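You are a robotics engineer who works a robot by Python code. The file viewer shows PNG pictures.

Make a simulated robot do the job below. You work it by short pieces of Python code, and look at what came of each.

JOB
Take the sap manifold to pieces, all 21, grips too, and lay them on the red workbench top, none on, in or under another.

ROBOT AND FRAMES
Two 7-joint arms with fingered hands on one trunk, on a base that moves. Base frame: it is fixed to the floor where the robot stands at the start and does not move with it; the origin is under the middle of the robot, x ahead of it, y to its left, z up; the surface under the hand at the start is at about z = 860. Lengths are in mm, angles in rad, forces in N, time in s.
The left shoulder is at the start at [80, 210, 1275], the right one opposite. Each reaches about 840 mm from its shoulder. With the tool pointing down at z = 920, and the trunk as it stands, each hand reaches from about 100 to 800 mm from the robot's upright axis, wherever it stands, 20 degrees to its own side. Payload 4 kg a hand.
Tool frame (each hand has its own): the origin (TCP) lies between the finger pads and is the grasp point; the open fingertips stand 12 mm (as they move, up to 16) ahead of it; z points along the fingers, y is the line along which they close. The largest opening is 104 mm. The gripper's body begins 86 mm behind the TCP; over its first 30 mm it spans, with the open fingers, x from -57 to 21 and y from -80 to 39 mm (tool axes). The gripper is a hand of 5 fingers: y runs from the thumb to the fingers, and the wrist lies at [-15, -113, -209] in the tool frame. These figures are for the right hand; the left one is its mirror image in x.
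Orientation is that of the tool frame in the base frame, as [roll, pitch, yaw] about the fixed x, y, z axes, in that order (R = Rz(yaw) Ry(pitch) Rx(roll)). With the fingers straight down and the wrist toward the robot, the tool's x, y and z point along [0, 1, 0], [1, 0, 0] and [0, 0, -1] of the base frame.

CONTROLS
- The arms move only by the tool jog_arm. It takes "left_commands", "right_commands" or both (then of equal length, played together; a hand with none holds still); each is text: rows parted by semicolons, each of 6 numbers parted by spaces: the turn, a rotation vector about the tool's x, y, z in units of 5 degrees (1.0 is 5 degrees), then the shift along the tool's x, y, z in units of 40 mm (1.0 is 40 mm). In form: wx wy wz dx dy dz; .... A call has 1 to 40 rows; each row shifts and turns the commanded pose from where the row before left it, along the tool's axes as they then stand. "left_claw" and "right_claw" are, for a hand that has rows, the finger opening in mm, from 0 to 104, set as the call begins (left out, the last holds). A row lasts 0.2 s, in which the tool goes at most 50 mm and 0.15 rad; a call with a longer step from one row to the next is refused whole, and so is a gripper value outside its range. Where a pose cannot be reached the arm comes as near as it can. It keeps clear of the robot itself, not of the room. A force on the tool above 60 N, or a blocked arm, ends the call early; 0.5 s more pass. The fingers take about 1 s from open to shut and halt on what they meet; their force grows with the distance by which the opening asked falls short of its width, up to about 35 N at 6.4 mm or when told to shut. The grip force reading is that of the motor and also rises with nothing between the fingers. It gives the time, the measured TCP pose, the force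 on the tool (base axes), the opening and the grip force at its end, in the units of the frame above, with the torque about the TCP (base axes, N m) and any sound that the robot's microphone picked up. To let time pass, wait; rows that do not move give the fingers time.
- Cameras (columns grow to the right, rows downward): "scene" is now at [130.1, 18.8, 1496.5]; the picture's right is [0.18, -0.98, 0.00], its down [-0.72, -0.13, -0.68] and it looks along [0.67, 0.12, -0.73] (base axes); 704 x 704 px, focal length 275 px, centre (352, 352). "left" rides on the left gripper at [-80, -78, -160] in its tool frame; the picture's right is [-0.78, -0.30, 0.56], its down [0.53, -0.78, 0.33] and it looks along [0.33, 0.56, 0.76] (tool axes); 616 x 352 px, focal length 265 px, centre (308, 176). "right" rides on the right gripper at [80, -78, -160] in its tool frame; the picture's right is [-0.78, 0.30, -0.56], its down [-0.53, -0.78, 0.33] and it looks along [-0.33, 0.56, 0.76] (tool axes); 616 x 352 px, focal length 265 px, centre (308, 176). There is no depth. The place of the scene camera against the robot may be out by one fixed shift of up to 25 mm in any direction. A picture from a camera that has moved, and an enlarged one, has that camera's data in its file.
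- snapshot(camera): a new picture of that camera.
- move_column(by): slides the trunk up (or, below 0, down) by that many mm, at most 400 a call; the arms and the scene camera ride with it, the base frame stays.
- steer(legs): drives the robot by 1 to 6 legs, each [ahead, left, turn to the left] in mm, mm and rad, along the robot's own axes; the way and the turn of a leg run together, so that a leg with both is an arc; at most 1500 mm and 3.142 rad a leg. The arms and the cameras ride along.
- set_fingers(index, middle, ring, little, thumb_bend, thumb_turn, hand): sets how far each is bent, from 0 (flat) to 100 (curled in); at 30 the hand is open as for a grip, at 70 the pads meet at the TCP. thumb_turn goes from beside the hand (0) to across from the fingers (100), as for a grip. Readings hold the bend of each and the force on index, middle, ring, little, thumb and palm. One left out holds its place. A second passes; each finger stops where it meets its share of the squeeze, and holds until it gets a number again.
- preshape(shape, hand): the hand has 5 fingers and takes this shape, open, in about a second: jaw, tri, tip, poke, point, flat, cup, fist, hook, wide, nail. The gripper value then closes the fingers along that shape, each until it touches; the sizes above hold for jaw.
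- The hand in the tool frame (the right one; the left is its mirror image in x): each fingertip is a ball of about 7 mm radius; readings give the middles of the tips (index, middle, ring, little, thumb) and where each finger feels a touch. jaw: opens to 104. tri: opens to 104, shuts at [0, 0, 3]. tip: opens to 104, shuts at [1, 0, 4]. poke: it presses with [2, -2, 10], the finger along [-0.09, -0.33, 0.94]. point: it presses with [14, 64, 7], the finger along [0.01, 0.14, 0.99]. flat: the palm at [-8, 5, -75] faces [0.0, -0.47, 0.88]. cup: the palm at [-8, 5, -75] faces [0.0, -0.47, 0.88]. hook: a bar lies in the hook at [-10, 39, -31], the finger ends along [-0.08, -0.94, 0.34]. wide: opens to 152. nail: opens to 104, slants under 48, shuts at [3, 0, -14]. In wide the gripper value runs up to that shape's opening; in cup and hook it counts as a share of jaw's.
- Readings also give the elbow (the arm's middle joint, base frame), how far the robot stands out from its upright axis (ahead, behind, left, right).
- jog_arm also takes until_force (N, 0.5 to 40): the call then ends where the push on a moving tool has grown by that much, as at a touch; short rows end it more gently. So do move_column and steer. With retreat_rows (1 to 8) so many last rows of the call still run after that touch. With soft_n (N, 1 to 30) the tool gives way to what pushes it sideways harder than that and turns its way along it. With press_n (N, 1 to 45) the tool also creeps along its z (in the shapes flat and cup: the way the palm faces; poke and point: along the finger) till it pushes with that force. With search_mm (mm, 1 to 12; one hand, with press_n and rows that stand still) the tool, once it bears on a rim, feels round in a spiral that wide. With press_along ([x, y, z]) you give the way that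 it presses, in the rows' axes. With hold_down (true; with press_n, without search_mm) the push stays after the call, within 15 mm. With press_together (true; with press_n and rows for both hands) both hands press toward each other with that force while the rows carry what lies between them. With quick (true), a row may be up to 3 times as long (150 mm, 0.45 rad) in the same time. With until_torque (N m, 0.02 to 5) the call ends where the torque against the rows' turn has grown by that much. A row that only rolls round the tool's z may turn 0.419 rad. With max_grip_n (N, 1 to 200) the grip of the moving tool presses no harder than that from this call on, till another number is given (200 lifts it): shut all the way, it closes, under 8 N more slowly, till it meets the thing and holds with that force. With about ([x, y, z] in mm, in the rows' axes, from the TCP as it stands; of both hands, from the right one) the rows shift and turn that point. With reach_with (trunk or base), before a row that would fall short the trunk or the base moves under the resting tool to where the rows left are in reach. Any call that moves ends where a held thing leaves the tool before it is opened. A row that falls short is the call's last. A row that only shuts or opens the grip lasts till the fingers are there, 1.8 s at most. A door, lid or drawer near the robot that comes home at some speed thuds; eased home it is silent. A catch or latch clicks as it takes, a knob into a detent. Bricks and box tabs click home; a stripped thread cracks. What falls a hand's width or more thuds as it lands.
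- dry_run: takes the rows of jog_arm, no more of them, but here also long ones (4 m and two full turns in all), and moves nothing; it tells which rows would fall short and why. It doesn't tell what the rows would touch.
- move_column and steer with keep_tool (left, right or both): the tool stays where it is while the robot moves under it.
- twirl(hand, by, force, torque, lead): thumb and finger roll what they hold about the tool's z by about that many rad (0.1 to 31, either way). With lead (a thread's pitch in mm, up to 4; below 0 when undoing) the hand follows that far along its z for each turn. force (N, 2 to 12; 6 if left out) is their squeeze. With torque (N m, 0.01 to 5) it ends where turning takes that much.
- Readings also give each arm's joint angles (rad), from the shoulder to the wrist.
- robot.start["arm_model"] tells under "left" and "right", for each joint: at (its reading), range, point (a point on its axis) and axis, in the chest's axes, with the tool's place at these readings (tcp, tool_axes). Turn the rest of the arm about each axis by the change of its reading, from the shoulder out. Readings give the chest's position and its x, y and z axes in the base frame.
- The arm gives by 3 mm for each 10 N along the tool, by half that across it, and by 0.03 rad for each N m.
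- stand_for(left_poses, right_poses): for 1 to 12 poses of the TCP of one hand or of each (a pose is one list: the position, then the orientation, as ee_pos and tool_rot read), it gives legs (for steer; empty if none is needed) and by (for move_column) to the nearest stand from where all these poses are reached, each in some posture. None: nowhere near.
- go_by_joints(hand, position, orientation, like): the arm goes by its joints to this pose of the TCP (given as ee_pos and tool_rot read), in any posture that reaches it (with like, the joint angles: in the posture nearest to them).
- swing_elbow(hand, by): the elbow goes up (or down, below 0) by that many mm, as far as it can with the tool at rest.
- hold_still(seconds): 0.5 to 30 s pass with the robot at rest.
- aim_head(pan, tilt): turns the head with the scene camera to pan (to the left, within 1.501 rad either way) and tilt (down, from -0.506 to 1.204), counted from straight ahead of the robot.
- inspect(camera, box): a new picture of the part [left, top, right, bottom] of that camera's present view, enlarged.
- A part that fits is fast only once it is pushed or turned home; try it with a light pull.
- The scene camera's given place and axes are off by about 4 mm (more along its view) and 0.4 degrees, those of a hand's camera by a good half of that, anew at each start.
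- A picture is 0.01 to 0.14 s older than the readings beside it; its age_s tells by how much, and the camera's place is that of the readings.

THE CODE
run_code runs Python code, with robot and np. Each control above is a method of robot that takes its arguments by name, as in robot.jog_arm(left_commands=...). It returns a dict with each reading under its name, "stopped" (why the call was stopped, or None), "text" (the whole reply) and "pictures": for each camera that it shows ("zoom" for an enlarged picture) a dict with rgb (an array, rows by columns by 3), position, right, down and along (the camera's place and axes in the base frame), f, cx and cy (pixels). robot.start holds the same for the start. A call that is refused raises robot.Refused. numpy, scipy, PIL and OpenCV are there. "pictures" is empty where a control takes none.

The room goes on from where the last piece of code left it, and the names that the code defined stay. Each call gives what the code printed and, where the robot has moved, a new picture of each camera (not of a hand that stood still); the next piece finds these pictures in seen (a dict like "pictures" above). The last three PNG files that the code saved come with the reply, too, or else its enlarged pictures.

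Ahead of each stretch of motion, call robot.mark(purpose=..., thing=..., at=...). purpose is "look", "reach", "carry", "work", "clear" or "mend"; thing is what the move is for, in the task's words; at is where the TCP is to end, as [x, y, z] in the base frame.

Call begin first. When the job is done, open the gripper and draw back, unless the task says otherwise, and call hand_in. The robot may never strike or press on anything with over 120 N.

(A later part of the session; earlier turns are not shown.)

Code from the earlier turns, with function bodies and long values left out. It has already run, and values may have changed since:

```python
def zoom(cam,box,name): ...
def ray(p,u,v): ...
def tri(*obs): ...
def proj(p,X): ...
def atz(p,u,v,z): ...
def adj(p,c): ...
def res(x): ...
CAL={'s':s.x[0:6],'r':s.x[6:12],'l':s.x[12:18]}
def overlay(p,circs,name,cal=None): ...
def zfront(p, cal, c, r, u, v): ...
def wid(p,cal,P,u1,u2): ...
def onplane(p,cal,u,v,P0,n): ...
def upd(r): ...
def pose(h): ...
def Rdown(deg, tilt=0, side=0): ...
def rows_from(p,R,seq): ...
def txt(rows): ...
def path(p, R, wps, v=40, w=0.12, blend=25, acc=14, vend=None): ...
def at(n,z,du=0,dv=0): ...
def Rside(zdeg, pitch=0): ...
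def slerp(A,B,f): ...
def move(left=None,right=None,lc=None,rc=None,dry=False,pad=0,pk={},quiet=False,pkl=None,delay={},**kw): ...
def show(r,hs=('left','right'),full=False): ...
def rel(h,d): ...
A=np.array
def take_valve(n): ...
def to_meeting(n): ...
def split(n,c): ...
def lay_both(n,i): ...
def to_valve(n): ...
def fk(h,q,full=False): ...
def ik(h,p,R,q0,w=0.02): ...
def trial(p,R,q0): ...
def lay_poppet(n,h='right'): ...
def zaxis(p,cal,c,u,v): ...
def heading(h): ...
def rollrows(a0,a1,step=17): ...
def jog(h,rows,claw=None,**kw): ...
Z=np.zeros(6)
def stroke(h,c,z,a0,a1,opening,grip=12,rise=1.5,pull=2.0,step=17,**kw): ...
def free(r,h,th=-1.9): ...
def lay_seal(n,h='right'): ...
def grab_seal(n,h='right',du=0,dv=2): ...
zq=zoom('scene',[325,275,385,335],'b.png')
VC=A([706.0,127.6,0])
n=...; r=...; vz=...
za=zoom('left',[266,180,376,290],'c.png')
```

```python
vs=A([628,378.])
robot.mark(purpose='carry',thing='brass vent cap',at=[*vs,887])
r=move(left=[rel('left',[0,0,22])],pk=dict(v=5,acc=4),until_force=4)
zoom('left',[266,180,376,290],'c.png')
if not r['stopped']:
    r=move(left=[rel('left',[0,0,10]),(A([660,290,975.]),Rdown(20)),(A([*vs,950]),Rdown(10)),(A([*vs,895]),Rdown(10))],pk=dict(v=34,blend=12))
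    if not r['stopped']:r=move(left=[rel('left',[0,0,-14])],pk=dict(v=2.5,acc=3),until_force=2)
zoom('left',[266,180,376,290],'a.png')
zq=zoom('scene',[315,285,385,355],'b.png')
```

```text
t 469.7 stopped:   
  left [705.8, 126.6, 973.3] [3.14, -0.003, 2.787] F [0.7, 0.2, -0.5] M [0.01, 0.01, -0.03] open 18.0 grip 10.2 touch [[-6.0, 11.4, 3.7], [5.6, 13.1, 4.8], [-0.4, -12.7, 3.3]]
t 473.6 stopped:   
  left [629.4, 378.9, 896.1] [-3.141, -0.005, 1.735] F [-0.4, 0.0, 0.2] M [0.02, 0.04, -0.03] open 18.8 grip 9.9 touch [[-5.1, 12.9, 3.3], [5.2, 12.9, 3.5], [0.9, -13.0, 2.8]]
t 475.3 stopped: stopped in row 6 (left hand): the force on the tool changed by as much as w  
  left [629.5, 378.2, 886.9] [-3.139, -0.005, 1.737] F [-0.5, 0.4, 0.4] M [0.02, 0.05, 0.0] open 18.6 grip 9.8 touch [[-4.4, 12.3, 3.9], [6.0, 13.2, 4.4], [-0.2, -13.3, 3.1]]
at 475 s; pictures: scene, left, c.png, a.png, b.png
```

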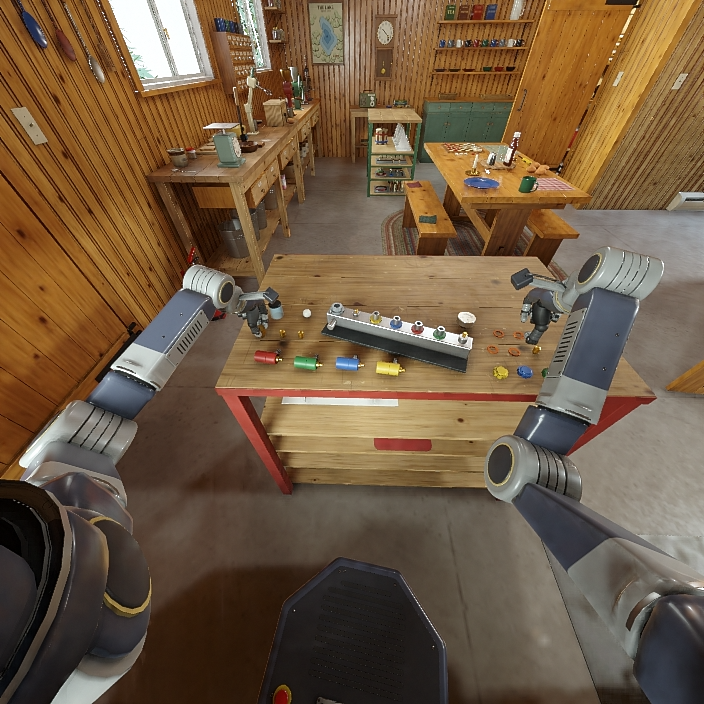

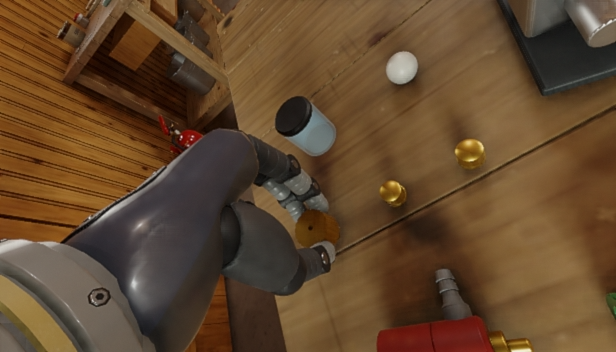

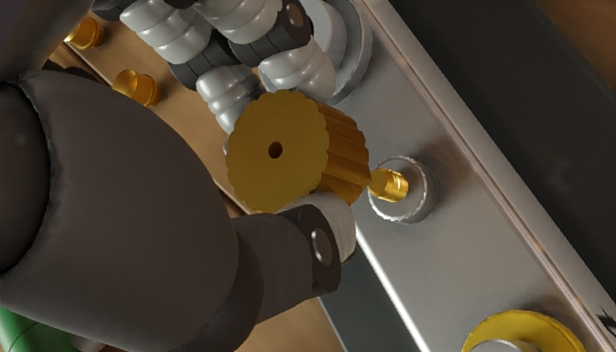

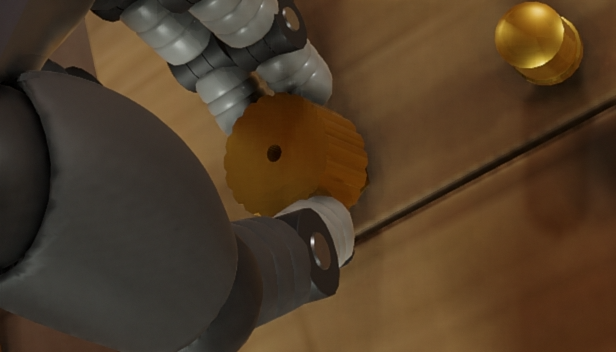

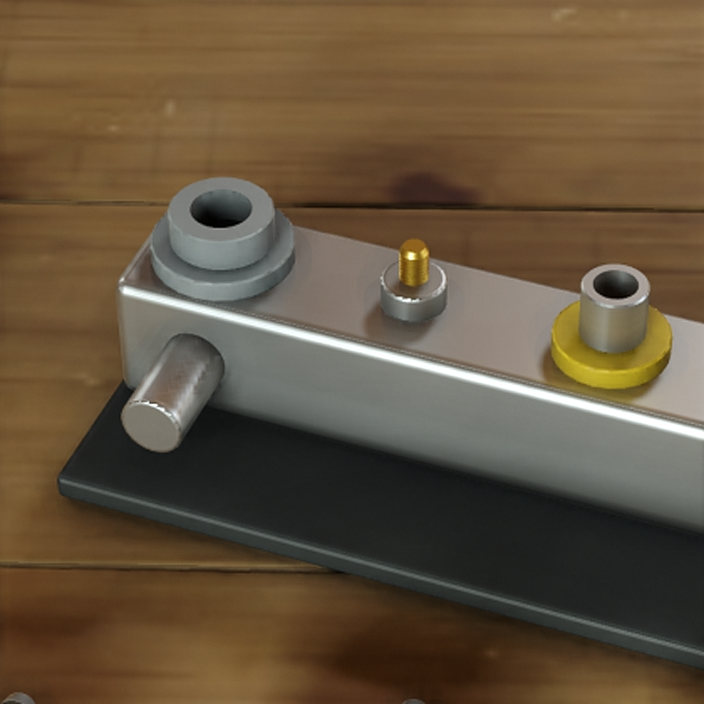

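```python
robot.mark(purpose='clear',thing='brass vent cap',at=[560,350,1010])
r=move(left=[],lc=48,quiet=True)
r=move(left=[rel('left',[0,0,60]),(A([575,355,1000.]),Rdown(0))],pk=dict(blend=16))
zq=zoom('scene',[235,285,375,385],'a.png')
zq2=zoom('scene',[365,290,485,390],'b.png')
zq3=zoom('left',[380,20,616,230],'c.png')
```

```text
t 478.7 stopped:   
  left [576.2, 356.3, 1000.0] [3.139, 0.004, 1.567] F [0.1, 0.2, 0.0] M [0.01, 0.01, -0.05] open 48.1 grip 0.1 touch []
at 479 s; pictures: scene, left, a.png, b.png, c.png
```

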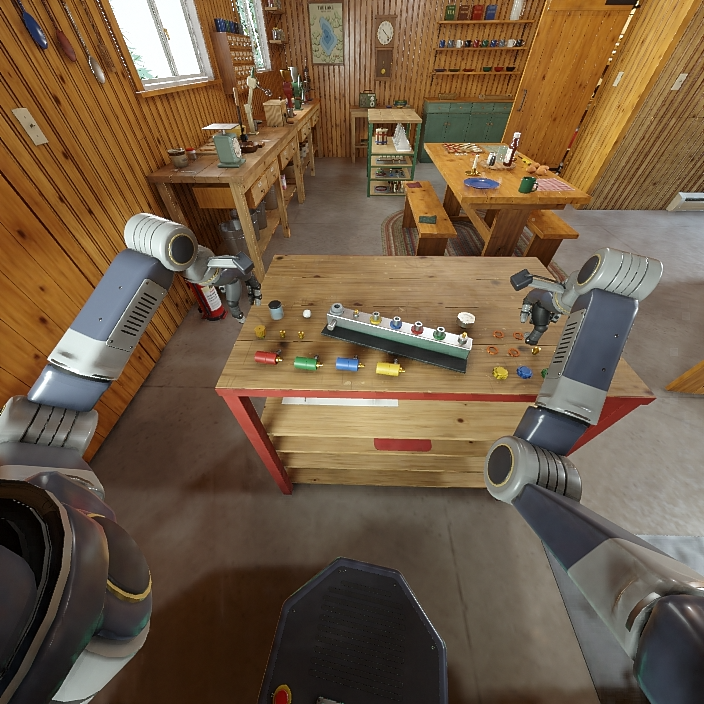

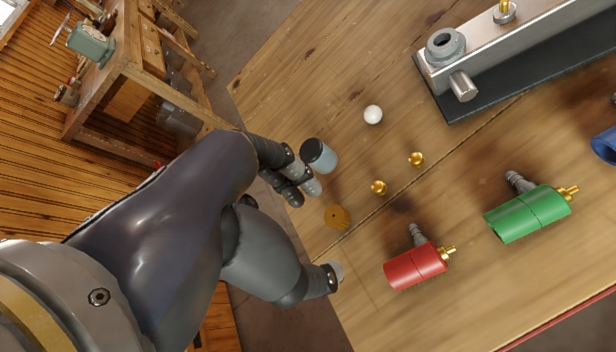

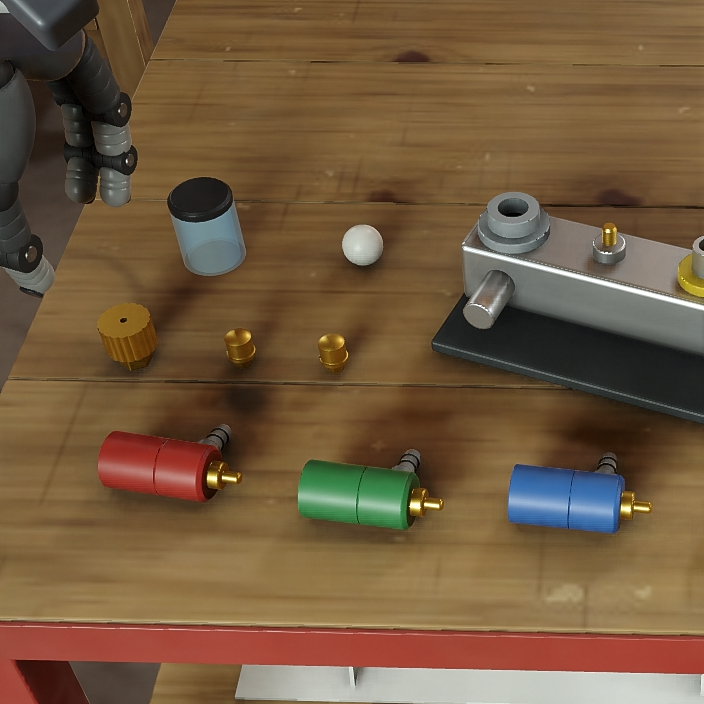

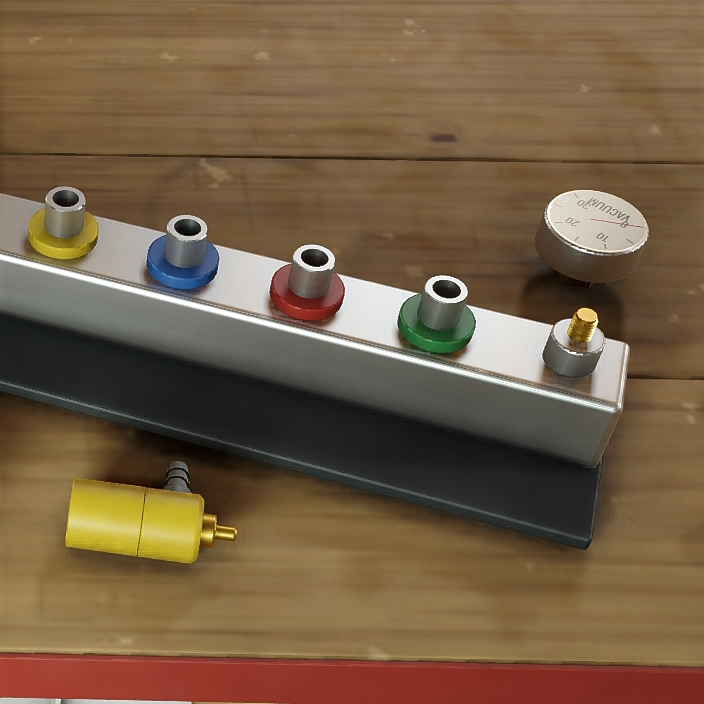

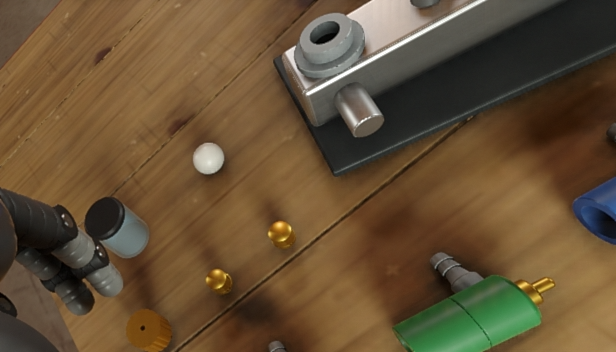

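```python
zq=zoom('scene',[318,295,356,337],'a.png')
zq2=zoom('scene',[375,345,420,385],'b.png')
zq3=zoom('left',[415,20,495,110],'c.png')
```

```text
at 479 s; pictures: a.png, b.png, c.png
```

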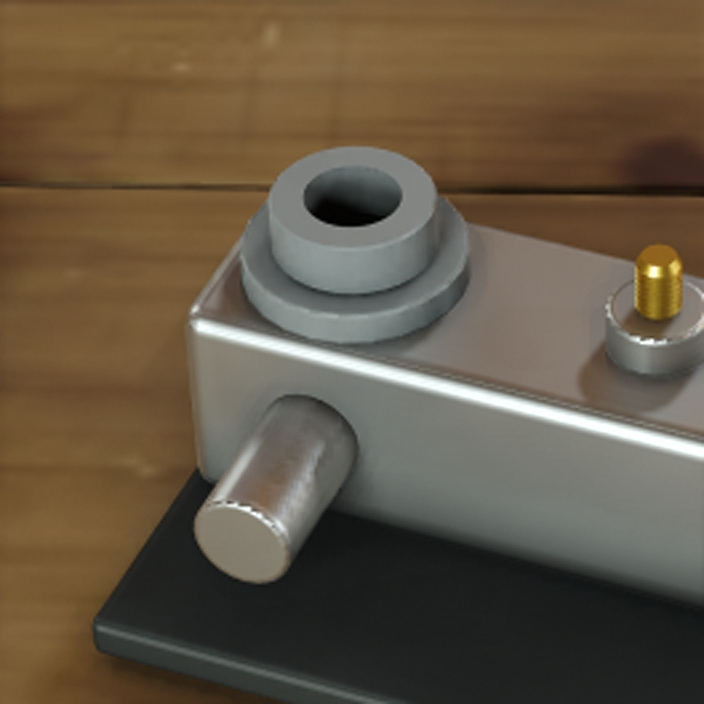

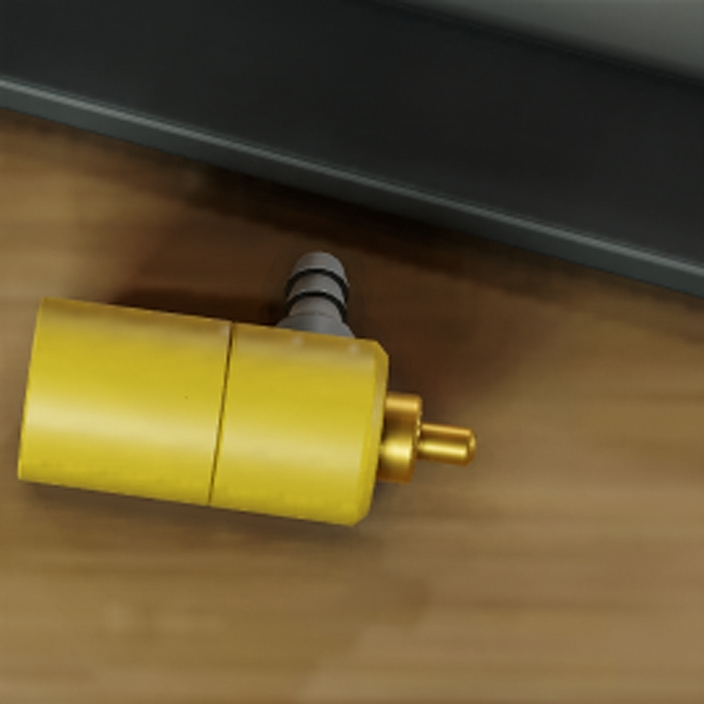

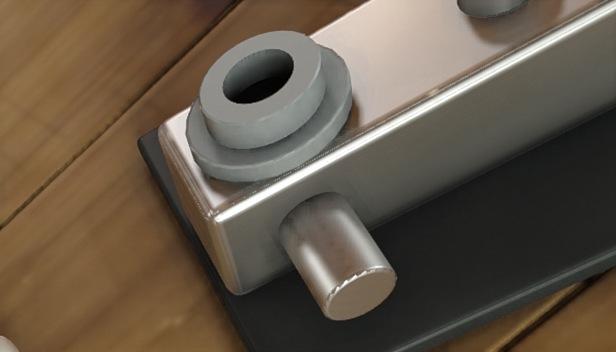

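```python
robot.mark(purpose='clear',thing='sap manifold pieces',at=[500,-390,1010])
r=move(left=[(A([500,355,1010.]),Rdown(0))],right=[(A([500,-390,1010.]),Rdown(-5))],lc=90,rc=90)
zq=zoom('scene',[445,295,605,405],'a.png')
zq2=zoom('scene',[235,285,415,395],'b.png')
zq3=zoom('right',[0,0,330,260],'c.png')
```

```text
t 481.4 stopped:   
  left [501.0, 354.8, 1010.0] [3.139, 0.002, 1.567] F [0.1, -0.5, -0.5] M [0.03, -0.02, 0.02] open 91.4 grip 0.1 touch []
  right [500.9, -387.9, 1009.5] [3.139, 0.004, 1.485] F [-0.3, 0.7, -0.3] M [-0.02, 0.02, 0.02] open 93.6 grip 0.0 touch []
at 481 s; pictures: scene, right, left, a.png, b.png, c.png
```

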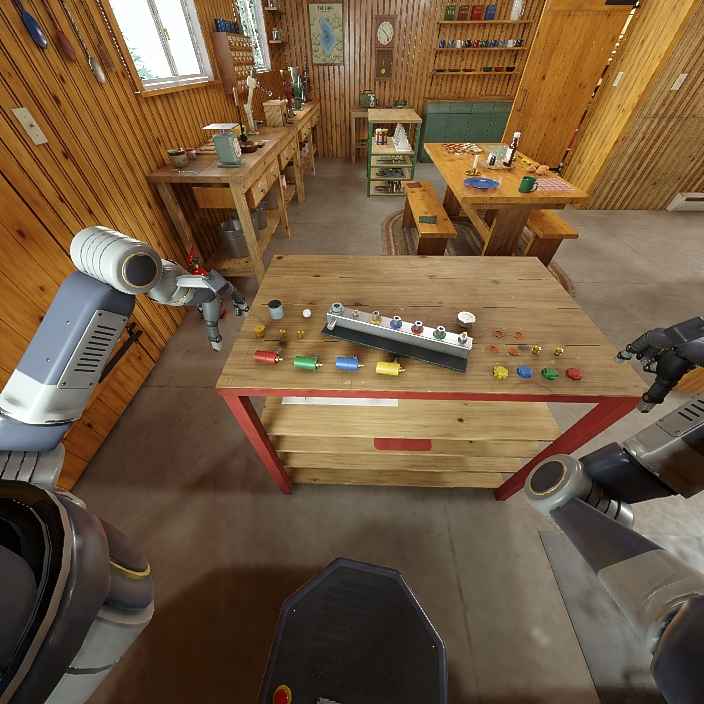

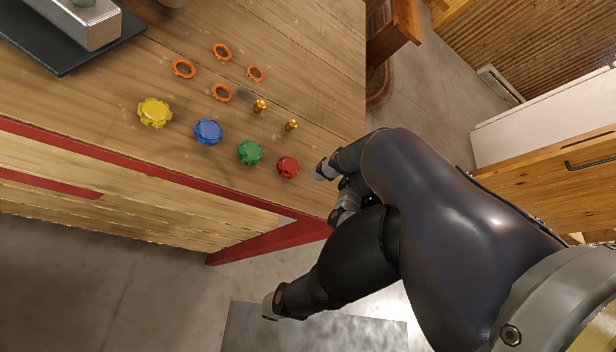

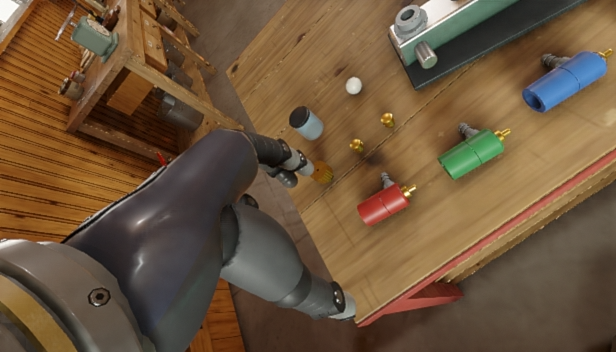

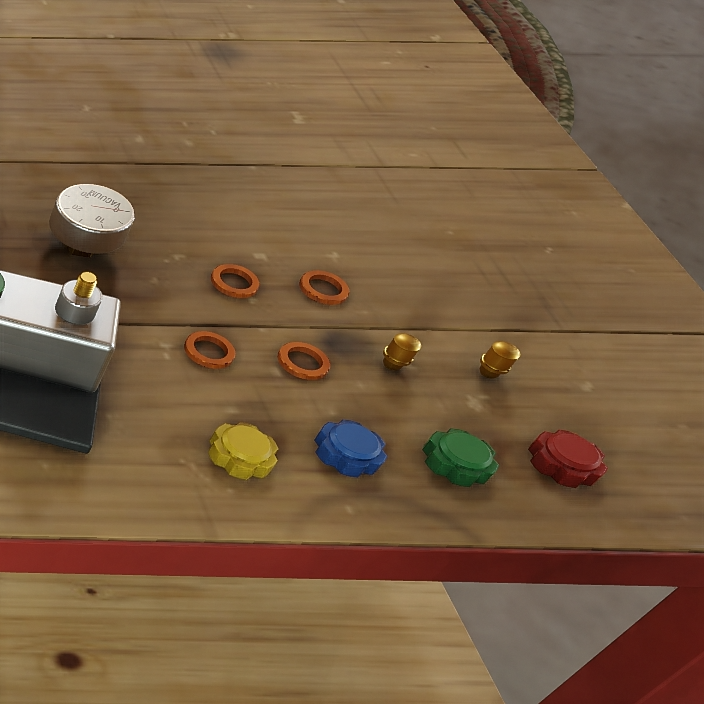

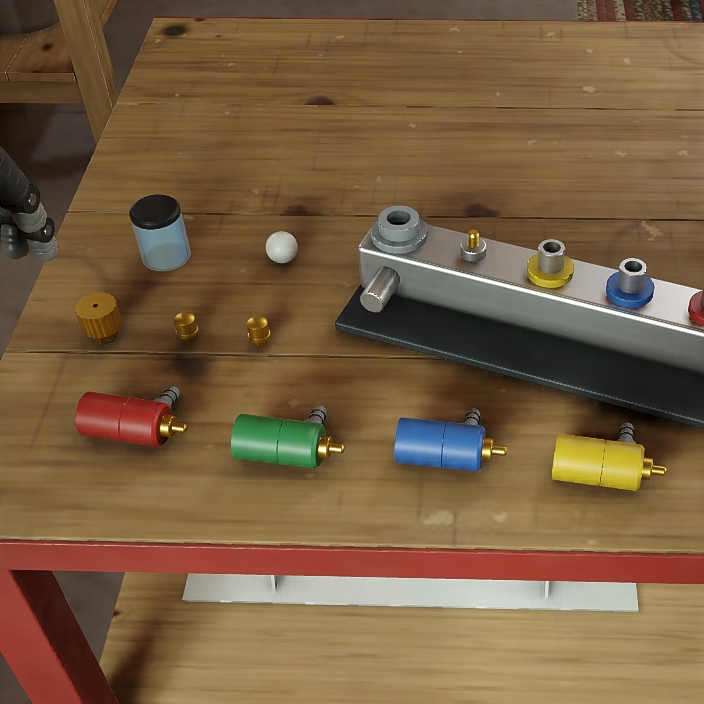

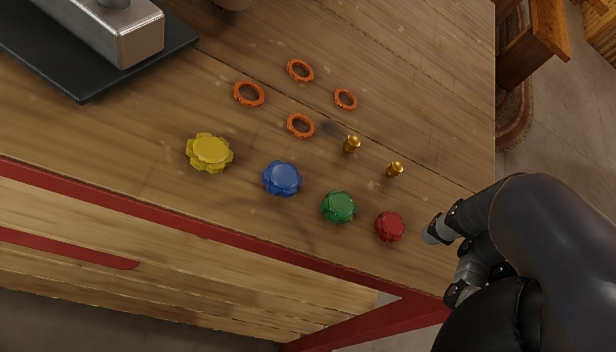

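Request:
hand_in()

```text
Handed in.
```

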